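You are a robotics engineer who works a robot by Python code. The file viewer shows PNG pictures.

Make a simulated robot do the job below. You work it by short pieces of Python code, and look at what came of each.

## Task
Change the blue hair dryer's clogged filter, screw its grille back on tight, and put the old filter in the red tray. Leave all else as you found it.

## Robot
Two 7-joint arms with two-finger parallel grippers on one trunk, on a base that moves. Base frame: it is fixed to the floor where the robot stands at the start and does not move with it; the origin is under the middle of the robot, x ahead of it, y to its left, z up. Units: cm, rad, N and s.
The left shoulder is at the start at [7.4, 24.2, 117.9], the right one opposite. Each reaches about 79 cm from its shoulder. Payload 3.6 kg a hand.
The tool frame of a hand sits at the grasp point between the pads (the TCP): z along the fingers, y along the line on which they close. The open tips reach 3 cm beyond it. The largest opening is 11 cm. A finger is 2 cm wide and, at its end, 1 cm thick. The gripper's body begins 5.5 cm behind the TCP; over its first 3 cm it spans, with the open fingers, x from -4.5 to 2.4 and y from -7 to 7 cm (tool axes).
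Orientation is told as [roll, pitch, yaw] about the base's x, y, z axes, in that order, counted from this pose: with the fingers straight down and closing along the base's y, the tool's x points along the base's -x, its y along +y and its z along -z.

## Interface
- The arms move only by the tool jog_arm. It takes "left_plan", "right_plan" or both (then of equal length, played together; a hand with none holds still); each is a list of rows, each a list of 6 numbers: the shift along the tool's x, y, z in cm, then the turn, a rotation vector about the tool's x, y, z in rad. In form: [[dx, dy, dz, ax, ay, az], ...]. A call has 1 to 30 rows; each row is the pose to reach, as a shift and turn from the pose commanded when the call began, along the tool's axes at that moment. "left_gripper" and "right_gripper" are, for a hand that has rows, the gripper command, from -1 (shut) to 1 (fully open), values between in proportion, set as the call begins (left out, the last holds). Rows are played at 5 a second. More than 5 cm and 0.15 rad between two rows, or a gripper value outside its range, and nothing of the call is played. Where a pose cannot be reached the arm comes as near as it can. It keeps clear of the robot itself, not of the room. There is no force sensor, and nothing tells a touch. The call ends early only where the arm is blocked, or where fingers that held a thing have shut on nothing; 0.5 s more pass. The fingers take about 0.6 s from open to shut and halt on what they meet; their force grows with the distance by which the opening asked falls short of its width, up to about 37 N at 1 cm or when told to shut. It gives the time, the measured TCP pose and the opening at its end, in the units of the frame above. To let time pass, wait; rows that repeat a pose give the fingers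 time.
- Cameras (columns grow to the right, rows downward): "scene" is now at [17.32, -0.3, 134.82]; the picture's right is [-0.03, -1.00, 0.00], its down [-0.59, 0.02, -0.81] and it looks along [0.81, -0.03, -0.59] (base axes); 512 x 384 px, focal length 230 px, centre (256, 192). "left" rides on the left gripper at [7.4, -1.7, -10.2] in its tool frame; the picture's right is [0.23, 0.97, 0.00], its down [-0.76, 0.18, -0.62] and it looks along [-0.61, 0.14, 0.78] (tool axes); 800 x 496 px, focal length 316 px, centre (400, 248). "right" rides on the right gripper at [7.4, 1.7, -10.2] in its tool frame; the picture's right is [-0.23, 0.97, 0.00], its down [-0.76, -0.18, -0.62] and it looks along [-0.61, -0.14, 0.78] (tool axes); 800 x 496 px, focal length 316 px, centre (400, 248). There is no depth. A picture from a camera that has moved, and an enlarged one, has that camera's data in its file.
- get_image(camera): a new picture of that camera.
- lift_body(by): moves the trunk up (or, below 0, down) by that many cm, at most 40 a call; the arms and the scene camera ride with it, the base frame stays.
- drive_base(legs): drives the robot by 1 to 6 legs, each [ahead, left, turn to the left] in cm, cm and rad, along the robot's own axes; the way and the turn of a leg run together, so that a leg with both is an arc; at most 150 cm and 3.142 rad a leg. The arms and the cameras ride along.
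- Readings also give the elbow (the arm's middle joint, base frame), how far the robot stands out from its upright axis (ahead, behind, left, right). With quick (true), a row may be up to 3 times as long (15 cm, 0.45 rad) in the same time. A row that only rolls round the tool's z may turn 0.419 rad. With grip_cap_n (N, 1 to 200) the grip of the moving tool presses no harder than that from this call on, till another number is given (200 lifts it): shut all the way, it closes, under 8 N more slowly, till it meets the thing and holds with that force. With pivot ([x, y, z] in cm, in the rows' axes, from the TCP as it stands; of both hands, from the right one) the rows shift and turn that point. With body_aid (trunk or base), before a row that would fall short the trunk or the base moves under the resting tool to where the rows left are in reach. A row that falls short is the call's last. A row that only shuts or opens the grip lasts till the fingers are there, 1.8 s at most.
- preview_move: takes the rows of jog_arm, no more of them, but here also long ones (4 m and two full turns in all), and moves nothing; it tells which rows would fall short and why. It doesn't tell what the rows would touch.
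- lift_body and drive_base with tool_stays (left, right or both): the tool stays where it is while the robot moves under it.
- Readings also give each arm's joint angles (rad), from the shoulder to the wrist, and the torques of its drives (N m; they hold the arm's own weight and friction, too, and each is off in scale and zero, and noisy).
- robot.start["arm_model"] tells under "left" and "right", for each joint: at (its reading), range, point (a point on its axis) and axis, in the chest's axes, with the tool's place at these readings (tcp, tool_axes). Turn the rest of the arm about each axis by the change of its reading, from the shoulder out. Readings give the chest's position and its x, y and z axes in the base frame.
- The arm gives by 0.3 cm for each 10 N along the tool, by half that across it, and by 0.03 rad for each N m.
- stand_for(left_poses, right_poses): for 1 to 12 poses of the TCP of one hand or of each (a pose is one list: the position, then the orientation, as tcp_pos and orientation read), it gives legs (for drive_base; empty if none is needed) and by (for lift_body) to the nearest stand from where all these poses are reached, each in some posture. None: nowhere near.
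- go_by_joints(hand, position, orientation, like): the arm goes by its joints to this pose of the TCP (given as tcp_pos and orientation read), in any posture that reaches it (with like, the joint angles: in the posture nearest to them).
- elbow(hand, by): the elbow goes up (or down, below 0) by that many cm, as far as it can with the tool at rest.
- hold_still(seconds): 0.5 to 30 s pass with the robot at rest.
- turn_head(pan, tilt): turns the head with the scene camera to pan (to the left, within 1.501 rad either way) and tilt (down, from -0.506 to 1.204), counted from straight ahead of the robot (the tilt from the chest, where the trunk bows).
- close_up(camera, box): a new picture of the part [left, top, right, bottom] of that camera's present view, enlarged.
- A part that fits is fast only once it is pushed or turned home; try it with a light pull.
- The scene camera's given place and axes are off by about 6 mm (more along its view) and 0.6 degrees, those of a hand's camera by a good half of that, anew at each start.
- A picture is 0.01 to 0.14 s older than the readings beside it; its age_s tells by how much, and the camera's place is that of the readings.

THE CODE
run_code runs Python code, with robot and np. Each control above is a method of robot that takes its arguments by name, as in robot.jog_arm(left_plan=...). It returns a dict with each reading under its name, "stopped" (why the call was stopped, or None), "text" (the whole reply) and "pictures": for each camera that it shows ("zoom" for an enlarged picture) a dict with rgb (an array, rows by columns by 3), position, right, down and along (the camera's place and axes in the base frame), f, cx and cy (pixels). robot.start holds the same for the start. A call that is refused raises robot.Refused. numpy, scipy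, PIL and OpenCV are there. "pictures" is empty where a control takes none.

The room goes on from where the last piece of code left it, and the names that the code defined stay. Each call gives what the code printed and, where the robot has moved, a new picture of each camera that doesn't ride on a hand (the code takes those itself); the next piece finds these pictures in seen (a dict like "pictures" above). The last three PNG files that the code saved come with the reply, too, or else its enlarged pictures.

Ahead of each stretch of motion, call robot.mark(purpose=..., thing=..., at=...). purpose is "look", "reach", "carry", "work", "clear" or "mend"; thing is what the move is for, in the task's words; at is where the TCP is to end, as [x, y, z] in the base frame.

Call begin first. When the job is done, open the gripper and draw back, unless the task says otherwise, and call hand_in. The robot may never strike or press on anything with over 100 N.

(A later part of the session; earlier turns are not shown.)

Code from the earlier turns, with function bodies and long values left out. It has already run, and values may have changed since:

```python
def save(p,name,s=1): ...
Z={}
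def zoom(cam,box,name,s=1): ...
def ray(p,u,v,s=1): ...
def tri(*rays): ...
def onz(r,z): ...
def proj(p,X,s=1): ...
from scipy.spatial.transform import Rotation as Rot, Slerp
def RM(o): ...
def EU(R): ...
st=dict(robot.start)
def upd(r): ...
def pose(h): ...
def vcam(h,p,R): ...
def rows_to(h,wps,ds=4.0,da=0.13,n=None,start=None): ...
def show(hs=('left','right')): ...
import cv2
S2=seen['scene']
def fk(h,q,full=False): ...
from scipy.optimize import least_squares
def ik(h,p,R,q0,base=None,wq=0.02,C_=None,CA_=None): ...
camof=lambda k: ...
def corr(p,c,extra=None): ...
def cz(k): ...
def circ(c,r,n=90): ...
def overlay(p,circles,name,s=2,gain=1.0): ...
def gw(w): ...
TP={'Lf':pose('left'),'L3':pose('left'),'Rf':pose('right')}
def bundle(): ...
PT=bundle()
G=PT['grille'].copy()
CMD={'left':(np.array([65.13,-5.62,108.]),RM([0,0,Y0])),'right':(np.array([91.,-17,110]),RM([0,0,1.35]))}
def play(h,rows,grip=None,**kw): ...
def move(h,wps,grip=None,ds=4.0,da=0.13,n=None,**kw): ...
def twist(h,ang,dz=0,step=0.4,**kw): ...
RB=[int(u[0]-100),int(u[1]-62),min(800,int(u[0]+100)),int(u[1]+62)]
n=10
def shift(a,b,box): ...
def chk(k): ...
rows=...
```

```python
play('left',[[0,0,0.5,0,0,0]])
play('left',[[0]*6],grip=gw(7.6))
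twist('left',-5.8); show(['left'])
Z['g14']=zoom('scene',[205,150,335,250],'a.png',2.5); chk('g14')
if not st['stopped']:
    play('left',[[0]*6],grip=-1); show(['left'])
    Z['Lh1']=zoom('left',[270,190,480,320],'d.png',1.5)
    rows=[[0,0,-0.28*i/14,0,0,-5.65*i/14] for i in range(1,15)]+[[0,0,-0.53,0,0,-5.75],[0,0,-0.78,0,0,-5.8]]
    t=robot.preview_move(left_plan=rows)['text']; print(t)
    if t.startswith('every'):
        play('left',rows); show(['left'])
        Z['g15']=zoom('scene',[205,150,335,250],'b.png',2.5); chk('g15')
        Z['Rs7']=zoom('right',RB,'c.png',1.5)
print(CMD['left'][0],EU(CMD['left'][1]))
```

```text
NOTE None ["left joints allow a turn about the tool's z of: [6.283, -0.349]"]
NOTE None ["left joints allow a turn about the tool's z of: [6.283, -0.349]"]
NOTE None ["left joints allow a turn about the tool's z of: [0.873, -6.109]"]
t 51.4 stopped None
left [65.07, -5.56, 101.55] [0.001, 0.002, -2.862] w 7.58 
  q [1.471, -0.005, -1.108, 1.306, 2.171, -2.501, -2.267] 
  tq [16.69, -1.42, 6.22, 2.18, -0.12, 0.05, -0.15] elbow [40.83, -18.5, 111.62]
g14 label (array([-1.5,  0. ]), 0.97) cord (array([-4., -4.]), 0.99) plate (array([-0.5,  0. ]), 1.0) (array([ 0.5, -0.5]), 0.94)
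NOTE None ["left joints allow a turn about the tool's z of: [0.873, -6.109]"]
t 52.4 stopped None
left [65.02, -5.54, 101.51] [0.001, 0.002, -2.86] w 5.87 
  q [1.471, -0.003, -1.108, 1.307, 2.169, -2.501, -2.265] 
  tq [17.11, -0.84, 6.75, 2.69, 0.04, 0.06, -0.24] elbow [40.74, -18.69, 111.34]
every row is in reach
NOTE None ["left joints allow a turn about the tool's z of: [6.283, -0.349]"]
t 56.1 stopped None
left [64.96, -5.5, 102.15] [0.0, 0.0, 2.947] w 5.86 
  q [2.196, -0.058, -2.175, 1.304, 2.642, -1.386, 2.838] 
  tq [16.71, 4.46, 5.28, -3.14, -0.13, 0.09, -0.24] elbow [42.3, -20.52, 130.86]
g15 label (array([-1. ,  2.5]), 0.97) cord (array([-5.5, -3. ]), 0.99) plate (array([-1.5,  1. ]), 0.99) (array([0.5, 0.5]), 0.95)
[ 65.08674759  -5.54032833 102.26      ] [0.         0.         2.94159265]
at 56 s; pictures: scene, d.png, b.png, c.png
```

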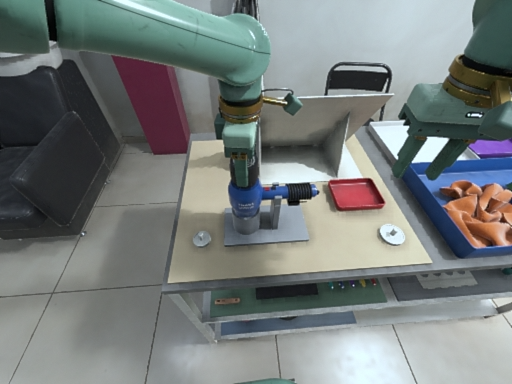

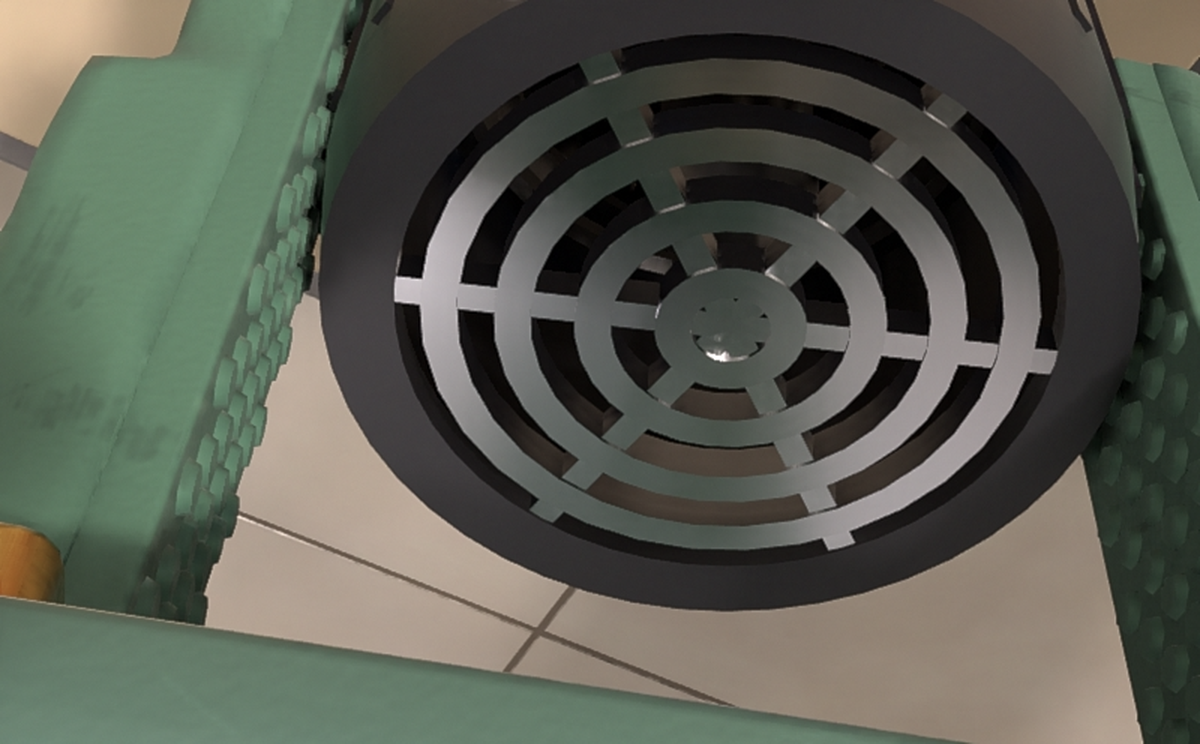

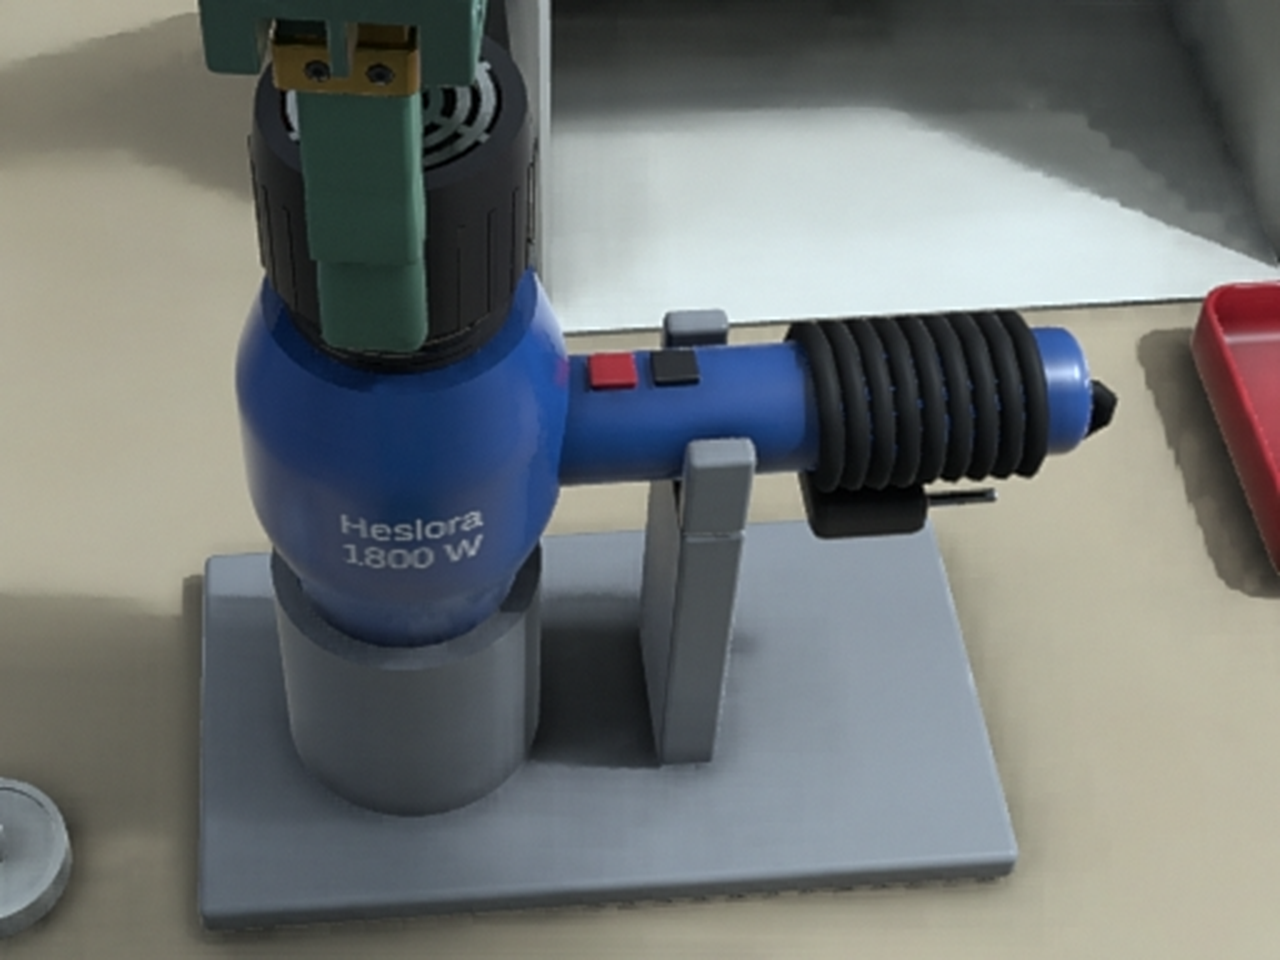

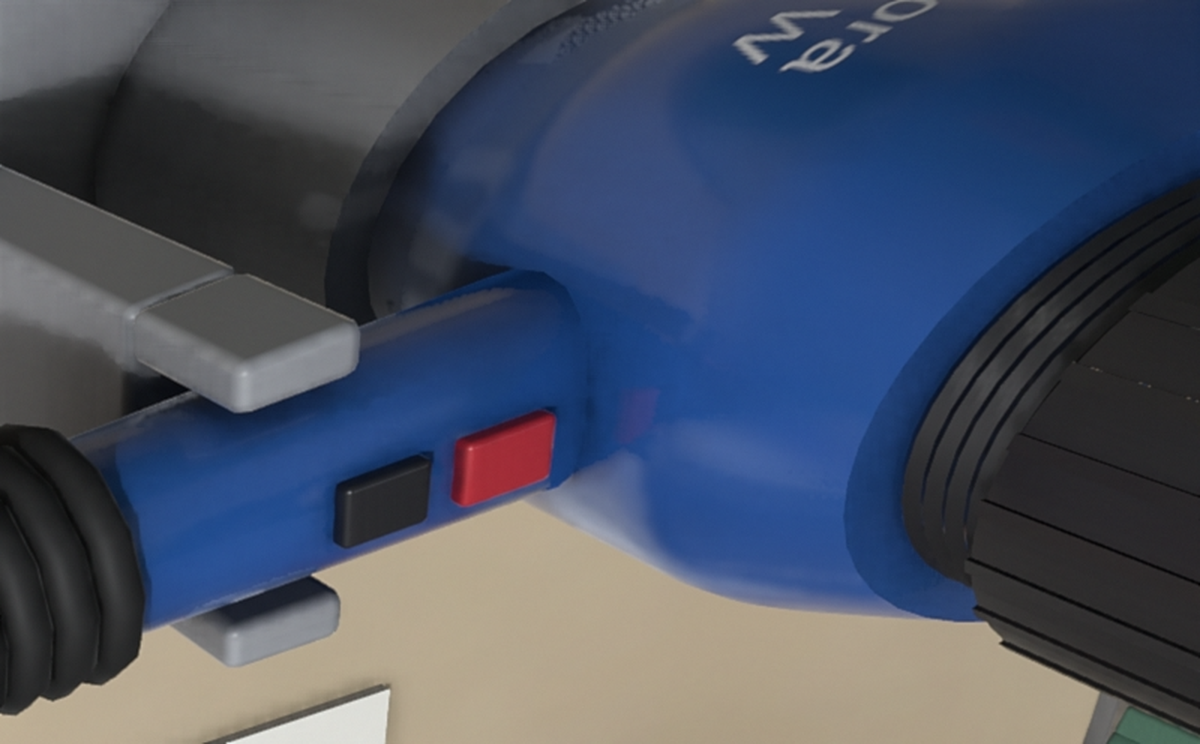

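```python
Rl=CMD['left'][1]
rl=rows_to('left',[([G[0],G[1],106.3],Rl)],ds=1.4,start=CMD['left'])
def ext(h,rows,wps,ds=4,da=0.13,n=None):
    p0,Ra=CMD[h]
    p=p0+Ra@np.array(rows[-1][:3]); R=Ra@Rot.from_rotvec(rows[-1][3:]).as_matrix()
    out=list(rows)
    for r in rows_to(h,wps,ds,da,n,start=(p,R)):
        pp=p+R@np.array(r[:3]); RR=R@Rot.from_rotvec(r[3:]).as_matrix()
        out.append([float(x) for x in np.r_[Ra.T@(pp-p0),Rot.from_matrix(Ra.T@RR).as_rotvec()]])
    return out
rl=ext('left',rl,[([62,-5.8,107.5],Rl),([33,-9,107.5],Rl)],ds=3.8)
rr=ext('right',[[0.]*6]*4,[([G[0],G[1],106.5],RM([0,0,1.45]))],n=len(rl)-4)
t=robot.preview_move(left_plan=rl,right_plan=rr)['text']; print(len(rl),t)
def play2(rl,rr,**kw):
    r=upd(robot.jog_arm(left_plan=rl,right_plan=rr,**kw))
    for h,rows in(('left',rl),('right',rr)):
        p,R=CMD[h]; CMD[h]=(p+R@np.array(rows[-1][:3]),R@Rot.from_rotvec(rows[-1][3:]).as_matrix())
    extra=[l for l in r['text'].split('\n') if l.split(':')[0] not in robot.start]
    if r['stopped'] or extra: print('NOTE',r['stopped'],extra)
if t.startswith('every'):
    robot.mark(purpose='carry',thing='the grille',at=[33,-9,107.5])
    play2(rl,rr); show()
    Z['o1']=zoom('scene',[205,150,285,210],'a.png',2.5)
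    Z['Ro1']=zoom('right',[290,80,510,216],'b.png',2)
    Z['R4']=robot.get_image(camera='right')['pictures']['right']; save(Z['R4'],'c.png',1.5)
```

```text
12 every row is in reach
NOTE None ["left joints allow a turn about the tool's z of: [6.283, -0.524]", "right joints allow a turn about the tool's z of: [5.76, -0.524]"]
t 59.7 stopped None
left [32.86, -8.74, 107.75] [-0.001, 0.001, 2.943] w 5.81 
  q [2.449, 0.876, -2.262, 1.822, 2.475, -1.651, 2.62] 
  tq [12.89, -4.11, 6.69, -2.32, -0.06, 0.01, -0.22] elbow [15.56, -31.7, 131.2]
right [64.93, -5.45, 106.46] [0.003, -0.002, 1.447] w 4.03 
  q [1.932, 0.236, -1.627, 1.438, -1.998, 1.936, -2.449] 
  tq [15.8, -0.45, 7.34, -1.74, -0.12, -0.1, -0.02] elbow [90.8, -18.86, 124.51]
at 60 s; pictures: scene, a.png, b.png, c.png
```

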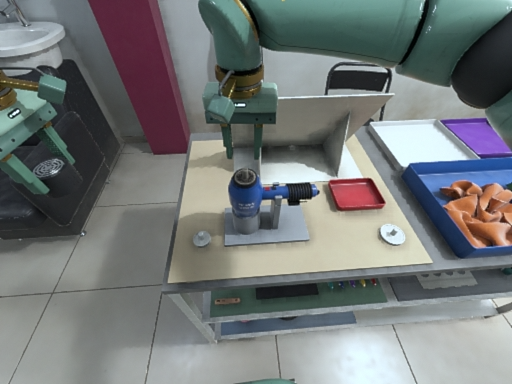

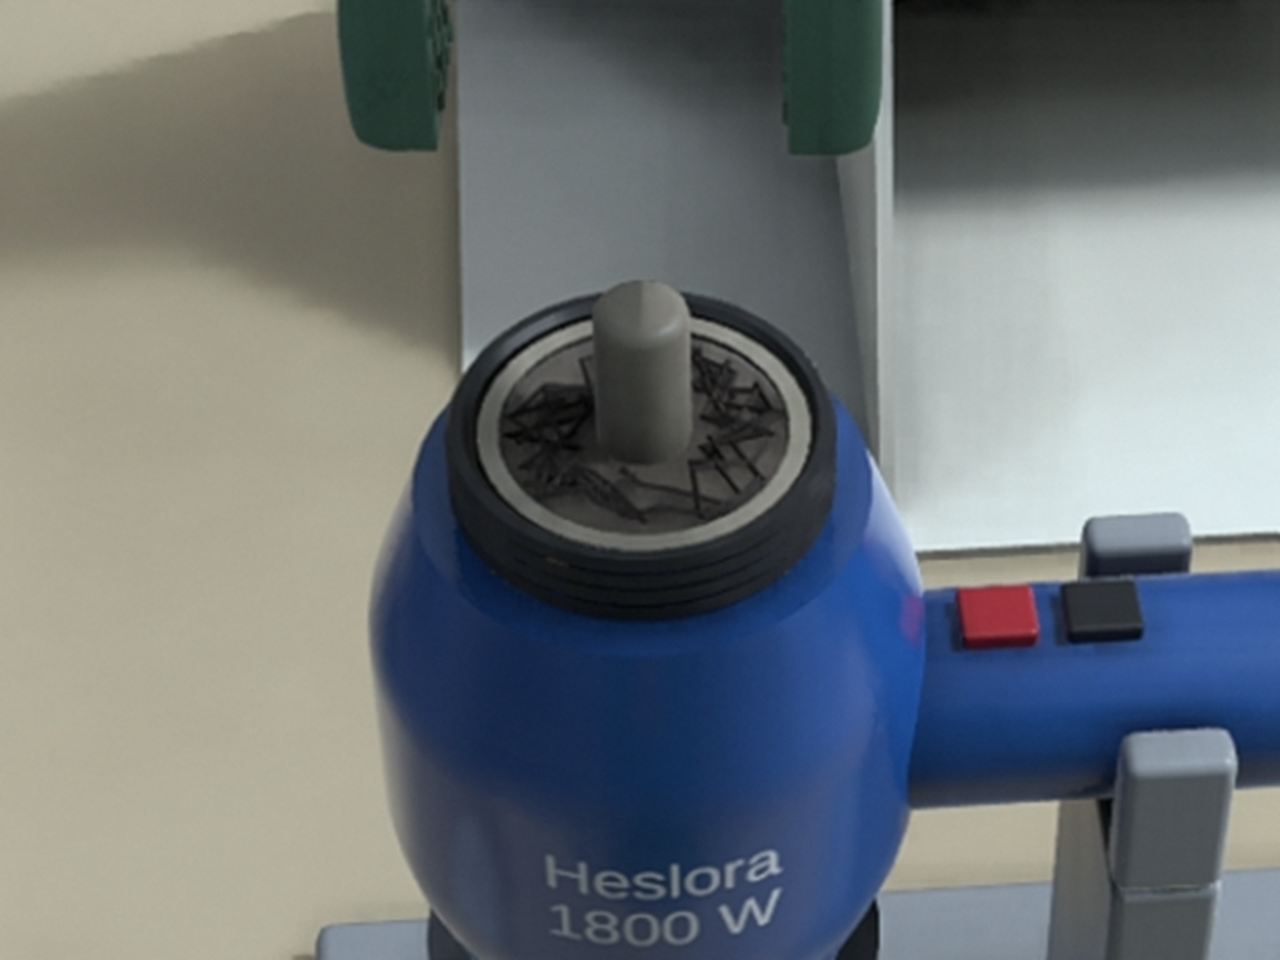

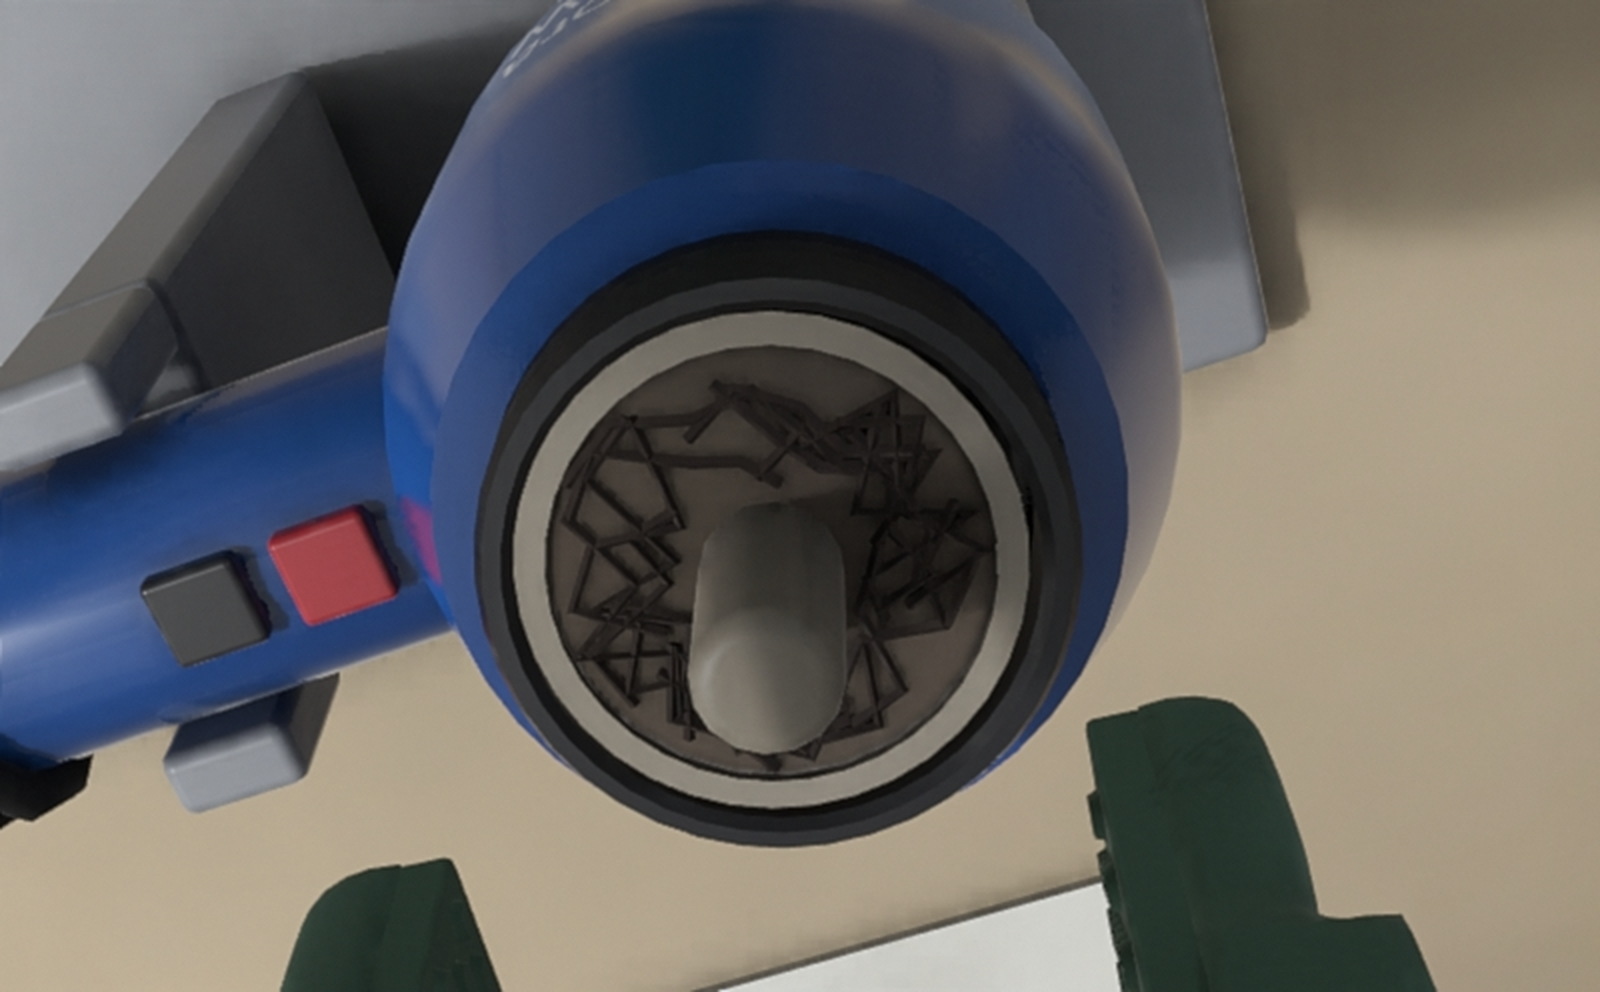

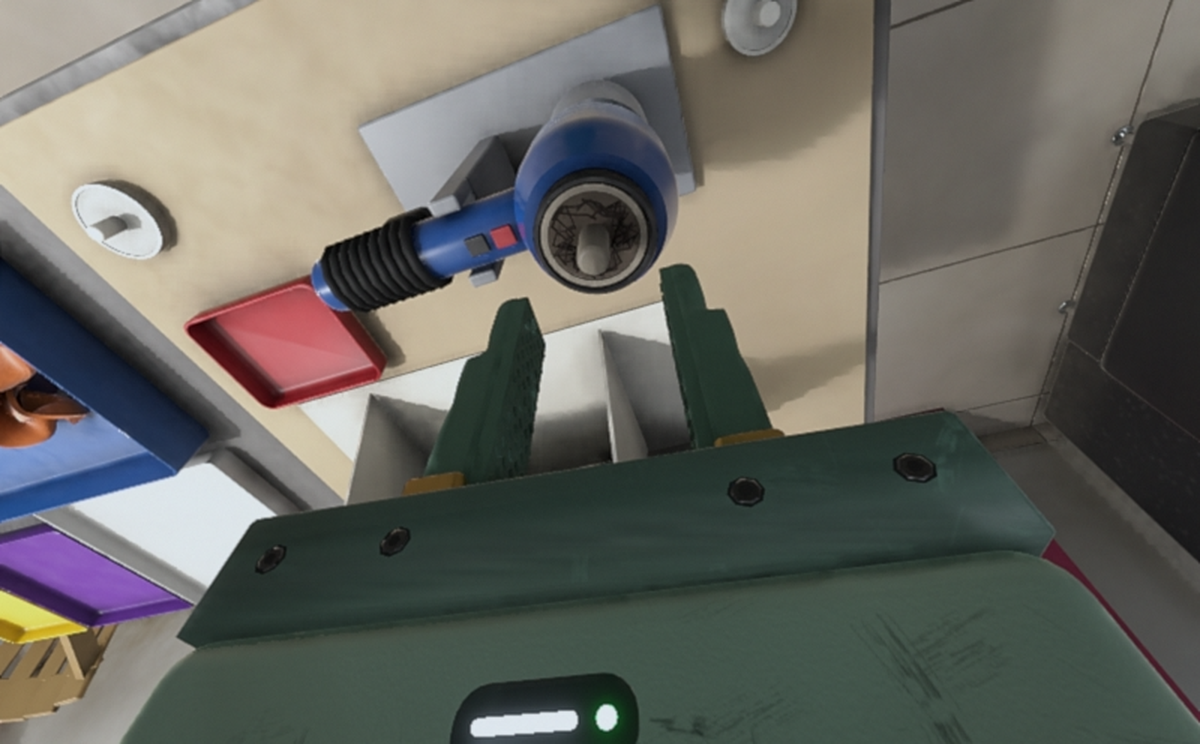

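```python
def fitc(obs,x0,fix={}):
    # obs: (key,s,(l,r,t,b))
    def f(x):
        r=[]
        for k,s,e in obs:
            p=cz(k); U=np.array([proj(p,X,s) for X in circ(x[:3],x[3],181)])
            m=[U[:,0].min(),U[:,0].max(),U[:,1].min(),U[:,1].max()]
            r+=[a-b for a,b in zip(m,e) if b is not None]
        r+=[1000*(x[i]-v) for i,v in fix.items()]
        return r
    s=least_squares(f,x0); return s.x.round(2),s.fun.round(0)
print('old rim',fitc([('Ro1',2,(514,1030,310,808)),('o1',2.5,(477,811,None,549))],[65,-5.5,98,2]))
print('neck top',fitc([('Ro1',2,(476,1078,277,845)),('o1',2.5,(449,836,288,None))],[65,-5.5,98,2]))
print('shoulder',fitc([('Ro1',2,(433,1128,160,None)),('o1',2.5,(413,869,None,656))],[65,-5.5,97,3]))
print('old stem',tri(ray(cz('Ro1'),767,688,2),ray(cz('o1'),641,309,2.5)))
print('new rim',fitc([('Rg2',2,(929,1136,74,290)),('n3',2,(294,515,332,525)),('near',2,(407,621,341,531)),('Ldry2',2,(450,614,49,196))],[53,-8.6,80,2]))
print('big rim',fitc([('Rt2',2,(428,664,225,461)),('t3',3,(883,1156,615,837))],[102,-13,80,3]))
print('new bottom',fitc([('Rg2',2,(908,None,None,None)),('n3',2,(None,522,None,547)),('near',2,(None,None,None,560)),('Ldry2',2,(None,None,32,None))],[53,-8.6,79,2.2],{0:52.99,1:-8.64,3:2.2}))
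print('tray',[tri(ray(cz('Rt2'),*a,2),ray(cz('t3'),*b,3)) for a,b in [((1068,603),(440,420)),((623,683),(937,392)),((760,957),(782,110)),((1143,898),(328,133))]])
print(proj(cz('R4'),PT['stem'],1.5),proj(cz('Ro1'),PT['pnl'],2))
```

```text
old rim (array([65.03, -5.66, 98.03,  2.19]), array([-1.,  1.,  0., -0.,  0., -1.,  0.]))
neck top (array([65.01, -5.61, 98.11,  2.53]), array([ 1., -2., -2.,  4.,  0., -2.,  2.]))
shoulder (array([64.97, -5.6 , 96.91,  3.07]), array([ 1., -1., -0., -1.,  1., -1.]))
old stem (array([ 65.07,  -5.66, 100.16]), [0.0, 0.0])
new rim (array([52.99, -8.69, 80.03,  2.2 ]), array([-3., -4.,  2.,  1., -0.,  1., -1.,  1., -0., -0., -1., -0., -7.,
       -6., -1., -1.]))
big rim (array([102.52, -13.05,  80.08,   3.02]), array([-2., -0., -1.,  0., -0., -2.,  0., -1.]))
new bottom (array([52.99, -8.64, 79.1 ,  2.2 ]), array([-4.,  1., -1., -3., -1., -0., -0., -0.]))
tray [(array([91.05, -3.81, 81.77]), [0.15, 0.15]), (array([104.47,  -4.17,  81.31]), [0.03, 0.03]), (array([104.36,   5.44,  82.08]), [0.1, 0.1]), (array([91.79,  6.56, 81.43]), [0.04, 0.04])]
[769.89731121  14.64333874] [1265.74647756  346.81460083]
at 60 s; pictures: none, as the robot has not moved
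```

```python
Rr=RM([0,0,1.45]); po=[65.1,-5.68,101.55]
robot.mark(purpose='reach',thing='the clogged filter',at=po)
move('right',[(po,Rr)],grip=gw(3.0),ds=1.7); show(['right'])
HB=[290,130,510,266]
Z['Ro2']=zoom('right',HB,'a.png',2); TP['Ro2']=pose('right')
play('right',[[0]*6],grip=-1,grip_cap_n=18); show(['right'])
Z['Ro3']=zoom('right',HB,'b.png',2); TP['Ro3']=pose('right')
Z['o3']=zoom('scene',[205,150,285,210],'c.png',2.5)
```

```text
NOTE None ["right joints allow a turn about the tool's z of: [5.76, -0.698]"]
t 61.3 stopped None
right [65.08, -5.73, 101.46] [0.003, -0.002, 1.447] w 3.02 
  q [1.841, 0.248, -1.653, 1.48, -2.037, 1.848, -2.379] 
  tq [15.98, 0.38, 7.13, -1.16, -0.07, -0.11, -0.03] elbow [91.48, -18.61, 121.46]
NOTE None ["right joints allow a turn about the tool's z of: [5.76, -0.698]"]
t 62.8 stopped None
right [65.07, -5.72, 101.45] [0.001, 0.001, 1.454] w 1.14 
  q [1.843, 0.246, -1.655, 1.477, -2.033, 1.848, -2.388] 
  tq [14.1, -0.46, 6.88, -1.23, 0.18, -0.01, 0.0] elbow [91.48, -18.61, 121.46]
at 63 s; pictures: scene, a.png, b.png, c.png
```

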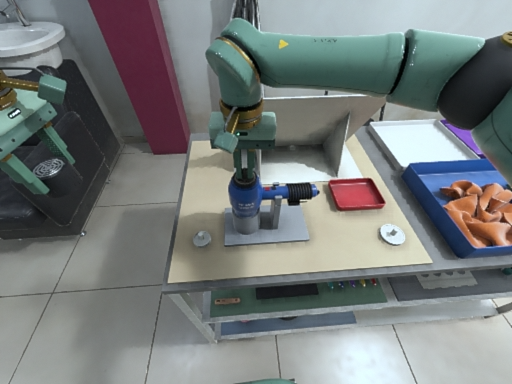

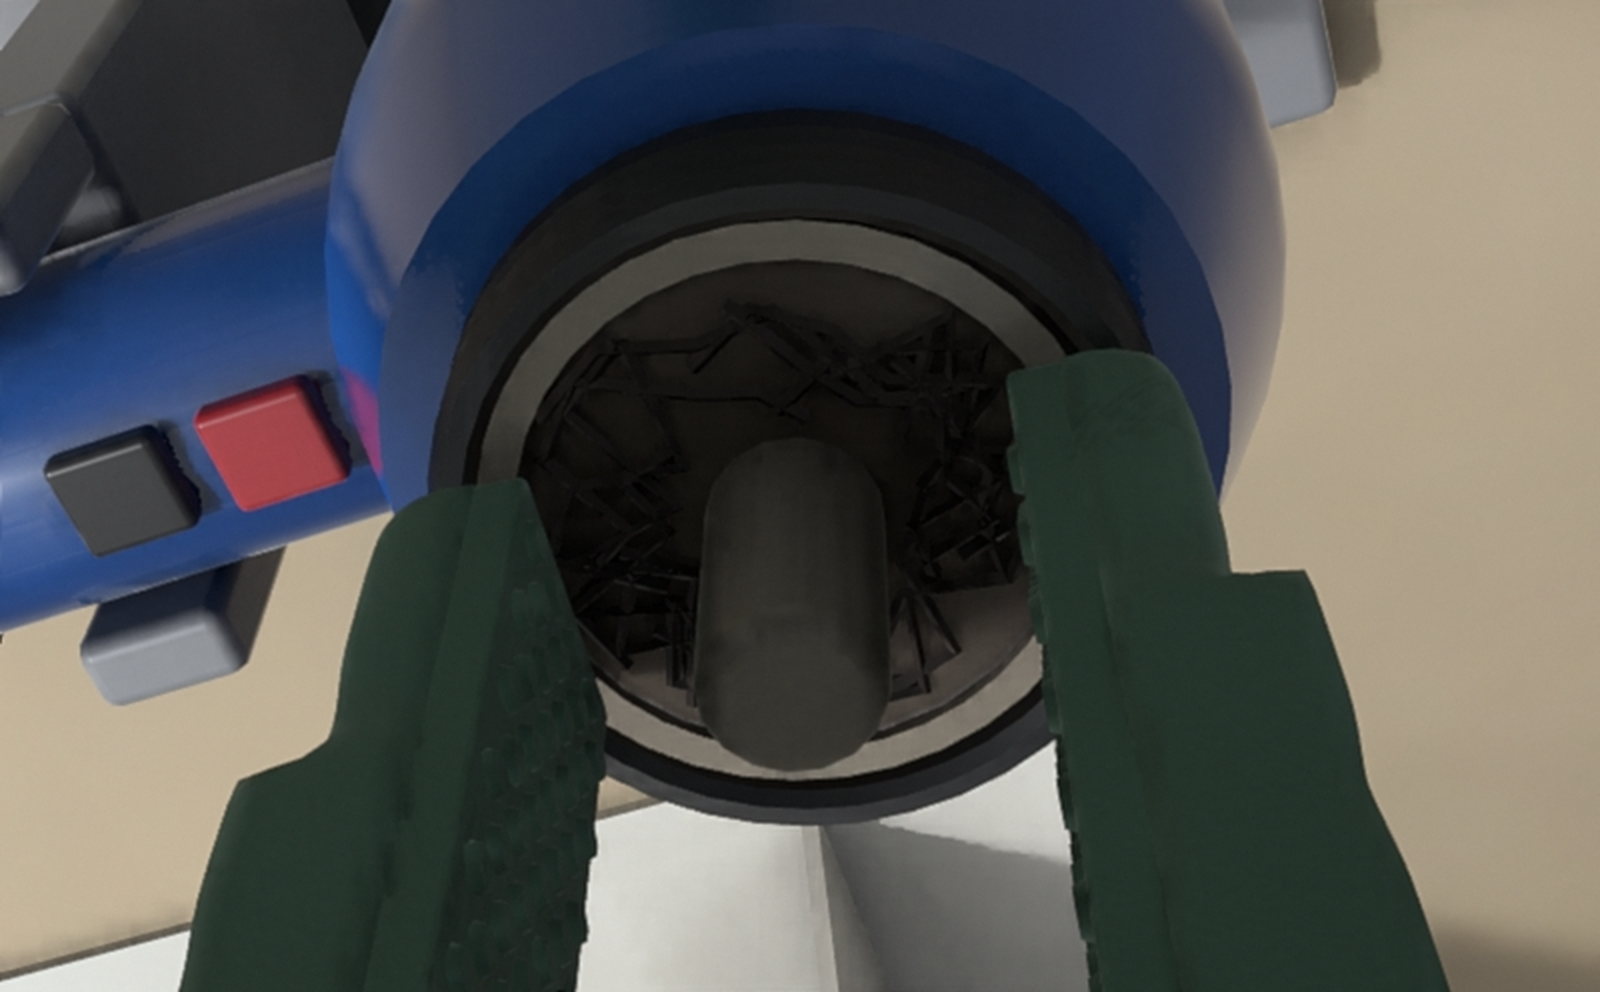

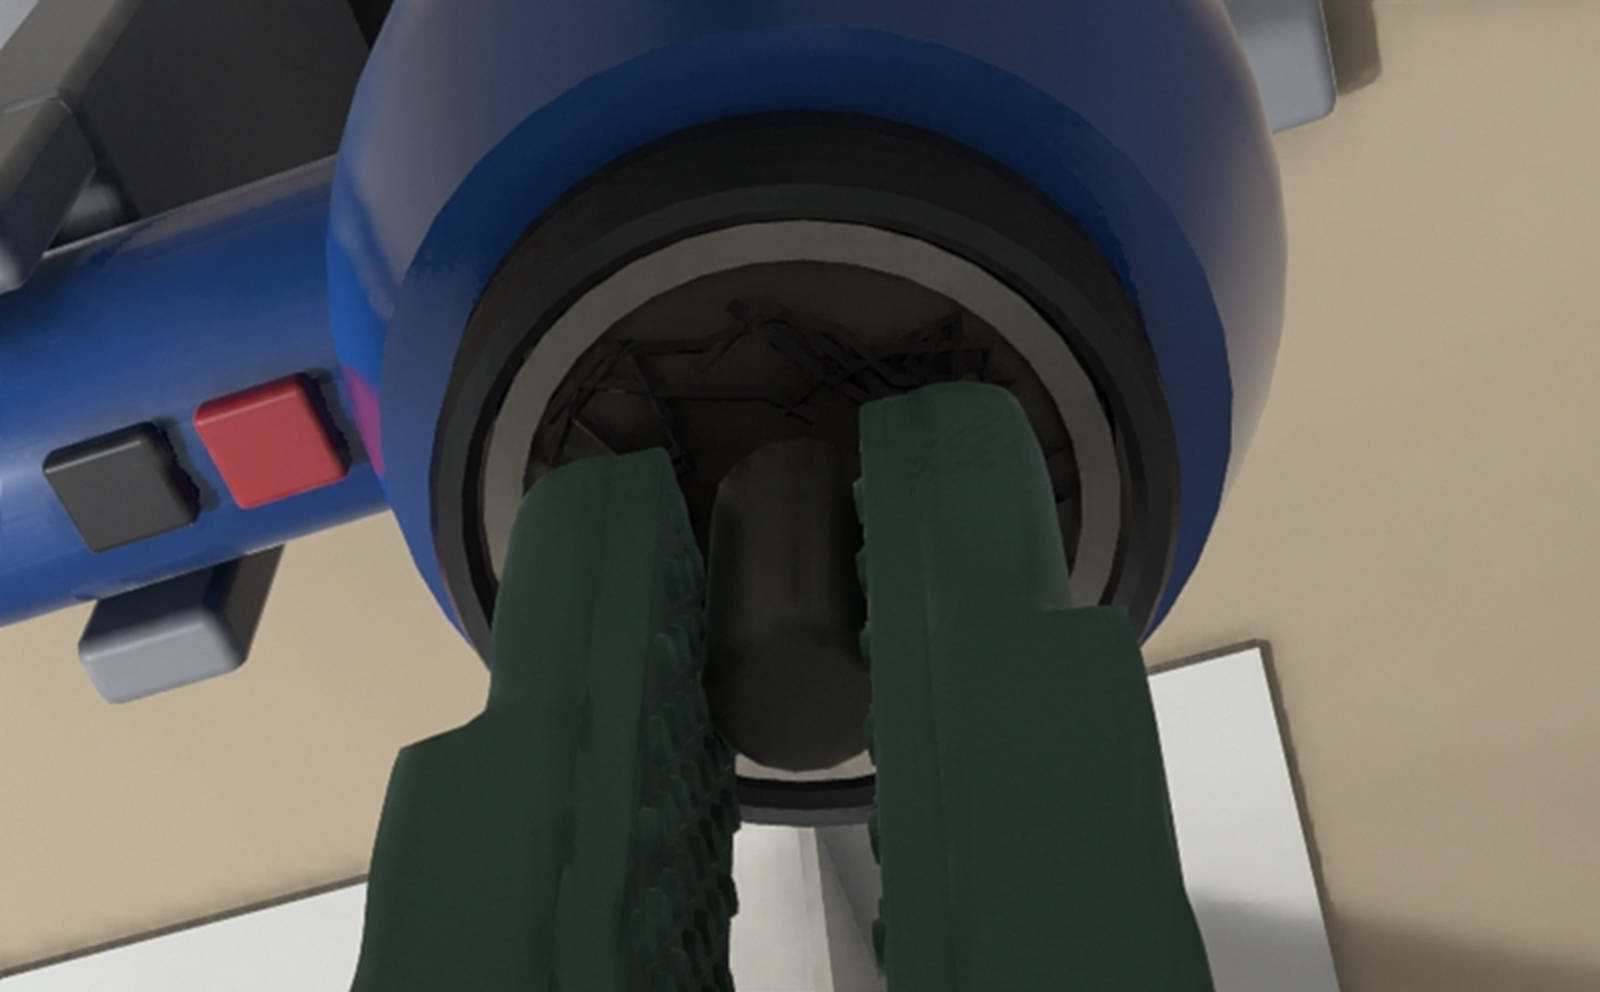

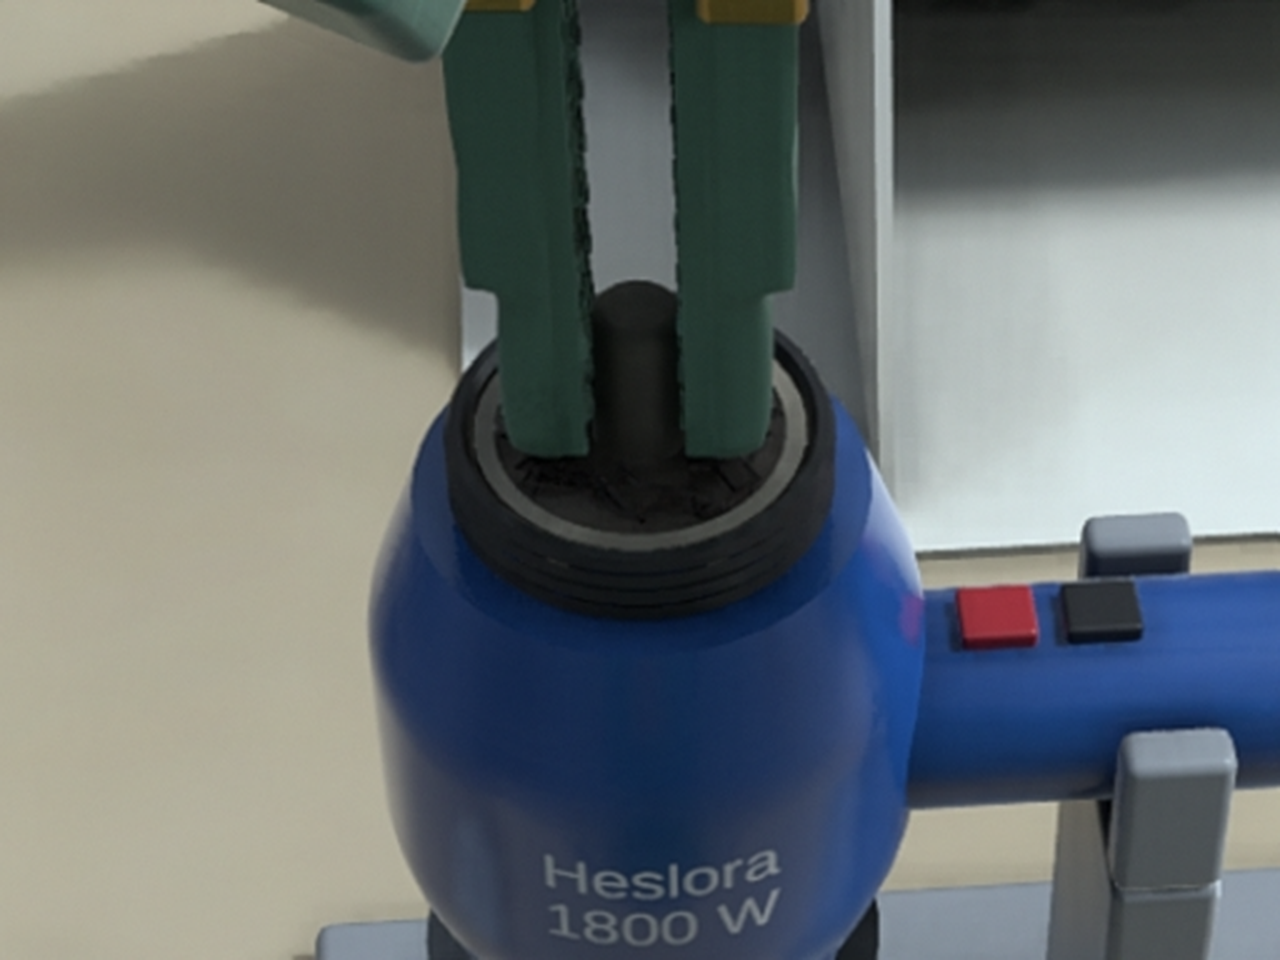

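```python
print('card top far',tri(ray(cz('rf'),765,343,2.5),ray(corr(S2,'scene'),215,122),ray(cz('L1'),392,297)))
Rt=RM([0,0,1.15]); pt=[98,0.3,83.85]
rows=rows_to('right',[([65.1,-5.68,104.2],Rr)],ds=0.9,start=CMD['right'])
rows=ext('right',rows,[([68,-5.4,105.5],Rr),([86,-2.5,103.5],RM([0,0,1.25])),([94,-0.7,99],Rt),([97.7,0.2,92],Rt),([98,0.3,87.5],Rt)],ds=4)
rows=ext('right',rows,[(pt,Rt)],ds=1.0)
t=robot.preview_move(right_plan=rows)['text']; print(len(rows),t)
if t.startswith('every'):
    robot.mark(purpose='carry',thing='the old filter to the red tray',at=pt)
    play('right',rows); show(['right'])
    Z['Rt5']=zoom('right',[240,90,560,290],'a.png',1.5)
    Z['t5']=zoom('scene',[315,165,395,225],'b.png',2)
    Z['o5']=zoom('scene',[205,150,285,210],'c.png',2.5)
```

```text
card top far (array([104.28,  12.41, 104.92]), [0.43, 0.73, 0.43])
18 every row is in reach
NOTE None ["right joints allow a turn about the tool's z of: [6.109, -0.349]"]
t 66.8 stopped None
right [98.1, 0.39, 83.94] [-0.001, 0.004, 1.15] w 1.14 
  q [1.52, 0.791, -1.733, 1.199, -2.018, 1.464, -2.723] 
  tq [14.05, 0.78, 6.04, -0.91, -0.07, -0.23, 0.01] elbow [106.54, -25.7, 112.47]
at 67 s; pictures: scene, a.png, b.png, c.png
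```

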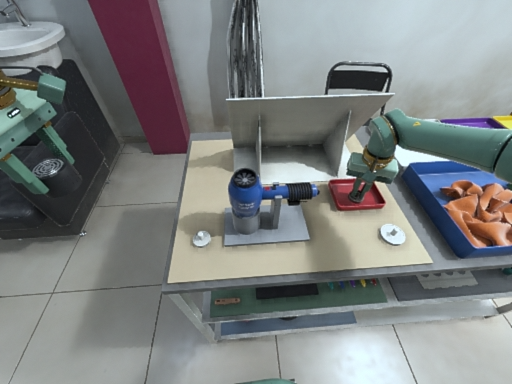

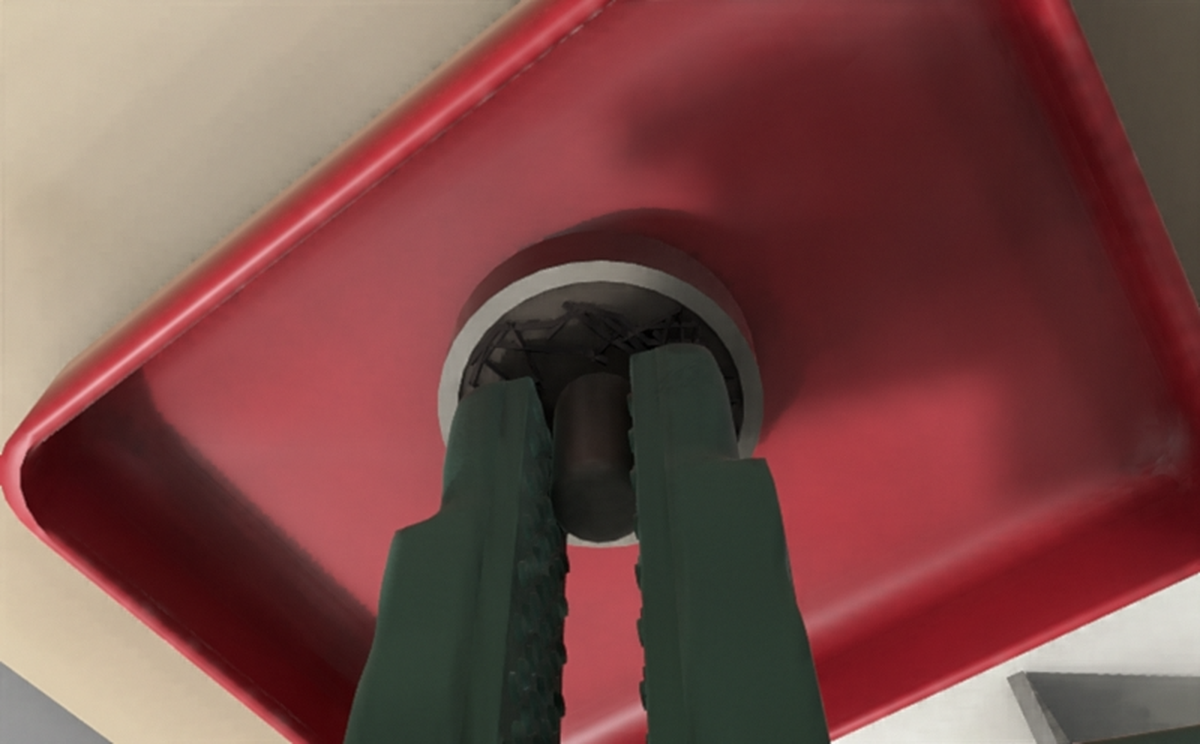

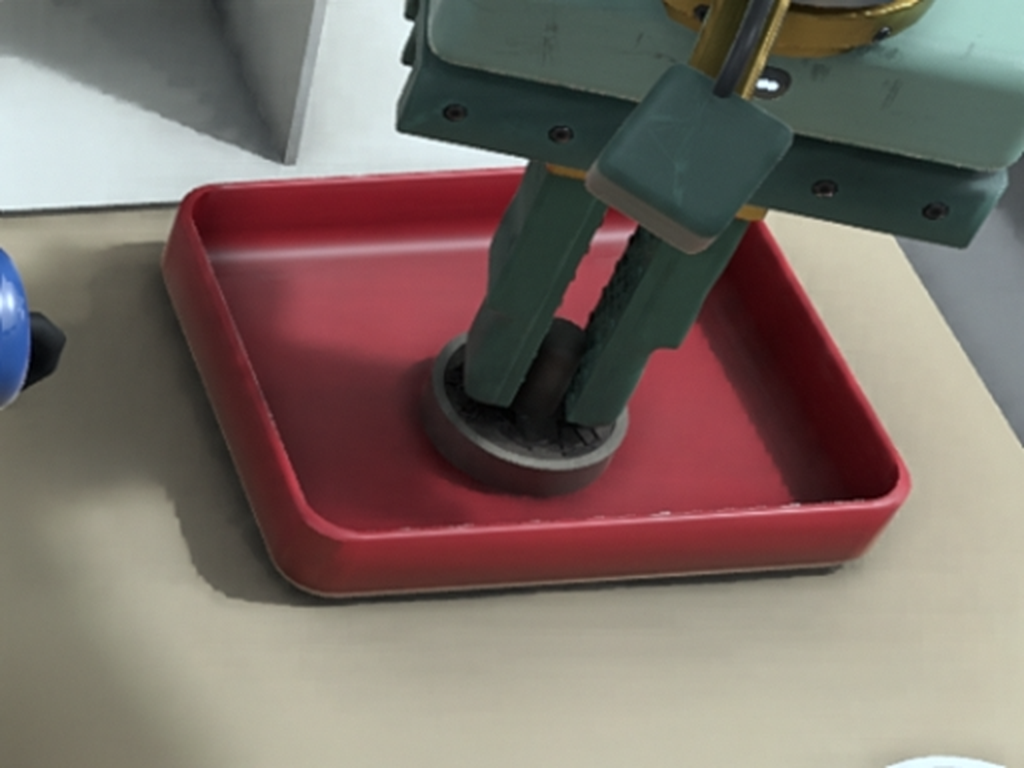

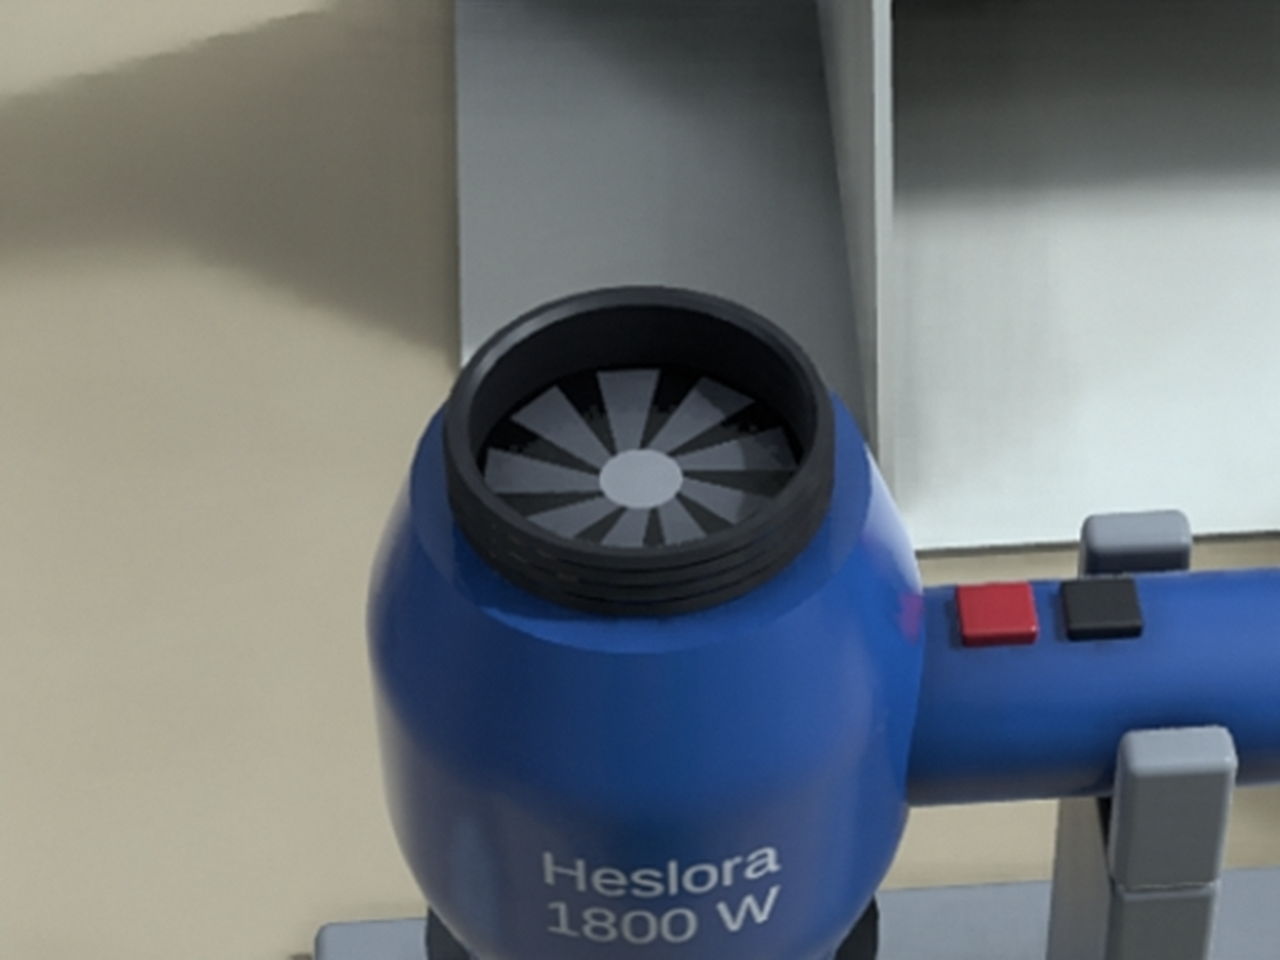

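```python
play('right',[[0,0,0.3,0,0,0]]); show(['right'])
robot.mark(purpose='clear',thing='the old filter',at=[98,0.3,88])
play('right',[[0]*6],grip=gw(3.0)); show(['right'])
Z['Rt6']=zoom('right',[240,90,560,290],'a.png',1.5)
N=np.array([52.99,-8.68,80.03])
rows=rows_to('right',[([98,0.3,88],Rt)],ds=2.3,start=CMD['right'])
rows=ext('right',rows,[([96.5,-2,95],Rt),([91,-7,101],Rt),([80,-11.5,103.5],RM([0,0,1.25])),([60,-12,103.5],Rr),([54,-10,100],Rr),([N[0],N[1],95],Rr),([N[0],N[1],89],Rr)],ds=4.3)
print(len(rows),robot.preview_move(right_plan=rows)['text'])
def sim(h,rows):
    q=np.array(st[h+'_joint angles']); p0,Ra=CMD[h]; C=np.array(st['chest position']); CA=np.array(st['chest axes']).T
    for r in rows:
        p=p0+Ra@np.array(r[:3]); R=Ra@Rot.from_rotvec(r[3:]).as_matrix()
        q,e,el=ik(h,p,R,q); pts=[C+CA@x for x in fk(h,q,True)[2]]
        seg=np.linspace(pts[4],pts[5],20); cc=np.r_[circ([65,-5.6,98.1],2.55),circ([65,-5.6,94],3.9)]
        print(p.round(1),q,el,'forearm axis to dryer',np.linalg.norm(seg[:,None]-cc[None],axis=2).min().round(1))
sim('right',ext('right',rows,[([N[0],N[1],83.5],Rr)]))
```

```text
NOTE None ["right joints allow a turn about the tool's z of: [6.109, -0.349]"]
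t 67.1 stopped None
right [98.08, 0.38, 83.93] [0.001, 0.0, 1.15] w 1.14 
  q [1.518, 0.791, -1.733, 1.199, -2.018, 1.463, -2.721] 
  tq [11.19, 0.7, 5.33, -0.55, 0.11, -0.16, 0.01] elbow [106.54, -25.7, 112.47]
NOTE None ["right joints allow a turn about the tool's z of: [6.109, -0.349]"]
t 67.9 stopped None
right [98.05, 0.21, 83.62] [-0.001, 0.001, 1.15] w 3.04 
  q [1.513, 0.791, -1.733, 1.199, -2.018, 1.457, -2.717] 
  tq [15.01, 1.46, 6.57, -0.47, -0.06, -0.15, 0.06] elbow [106.56, -25.74, 112.53]
18 every row is in reach
[98.   0.3 85.8] [ 1.56  0.8  -1.74  1.23 -2.02  1.5  -2.72] [107. -26. 113.] forearm axis to dryer 31.3
[98.   0.3 88. ] [ 1.61  0.82 -1.74  1.26 -2.02  1.55 -2.73] [107. -26. 115.] forearm axis to dryer 32.2
[97.2 -1.  91.9] [ 1.69  0.88 -1.75  1.39 -2.04  1.64 -2.7 ] [109. -27. 117.] forearm axis to dryer 32.8
[96.  -2.5 95.6] [ 1.77  0.91 -1.75  1.51 -2.06  1.72 -2.66] [109. -28. 118.] forearm axis to dryer 32.7
[93.5 -4.7 98.3] [ 1.83  0.94 -1.74  1.65 -2.07  1.79 -2.57] [110. -28. 120.] forearm axis to dryer 32.4
[ 91.1  -6.9 100.9] [ 1.89  0.95 -1.72  1.77 -2.07  1.86 -2.5 ] [110. -29. 121.] forearm axis to dryer 32.4
[ 87.3  -8.5 101.8] [ 1.89  0.9  -1.7   1.85 -2.07  1.88 -2.41] [109. -28. 121.] forearm axis to dryer 30.2
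[ 83.5 -10.1 102.7] [ 1.9   0.83 -1.67  1.92 -2.06  1.9  -2.32] [107. -26. 122.] forearm axis to dryer 28.7
[ 79.6 -11.5 103.5] [ 1.9   0.74 -1.64  1.95 -2.05  1.91 -2.24] [105. -25. 122.] forearm axis to dryer 27.6
[ 75.4 -11.6 103.5] [ 1.89  0.62 -1.62  1.91 -2.04  1.91 -2.19] [102. -22. 122.] forearm axis to dryer 26.3
[ 71.1 -11.7 103.5] [ 1.88  0.5  -1.61  1.86 -2.04  1.9  -2.16] [ 99. -21. 122.] forearm axis to dryer 25.2
[ 66.9 -11.8 103.5] [ 1.87  0.37 -1.6   1.78 -2.04  1.9  -2.15] [ 95. -19. 122.] forearm axis to dryer 24.7
[ 62.7 -11.9 103.5] [ 1.87  0.24 -1.6   1.68 -2.04  1.9  -2.16] [ 91. -18. 122.] forearm axis to dryer 24.7
[ 58.7 -11.6 102.7] [ 1.85  0.11 -1.6   1.56 -2.04  1.89 -2.18] [ 87. -18. 122.] forearm axis to dryer 24.0
[ 55.2 -10.4 100.7] [ 1.81 -0.01 -1.63  1.39 -2.06  1.86 -2.21] [ 83. -18. 121.] forearm axis to dryer 22.0
[53.5 -9.3 97.3] [ 1.75 -0.08 -1.66  1.28 -2.08  1.8  -2.23] [ 81. -18. 118.] forearm axis to dryer 19.2
[53.  -8.7 93.2] [ 1.67 -0.11 -1.69  1.21 -2.11  1.74 -2.23] [ 80. -19. 116.] forearm axis to dryer 15.7
[53.  -8.7 89. ] [ 1.59 -0.13 -1.72  1.16 -2.15  1.67 -2.22] [ 80. -19. 113.] forearm axis to dryer 12.3
[53.  -8.7 86.2] [ 1.53 -0.14 -1.74  1.12 -2.17  1.63 -2.22] [ 79. -19. 112.] forearm axis to dryer 9.8
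[53.  -8.7 83.5] [ 1.47 -0.16 -1.76  1.07 -2.19  1.58 -2.22] [ 79. -20. 110.] forearm axis to dryer 7.8
at 68 s; pictures: scene, a.png
```

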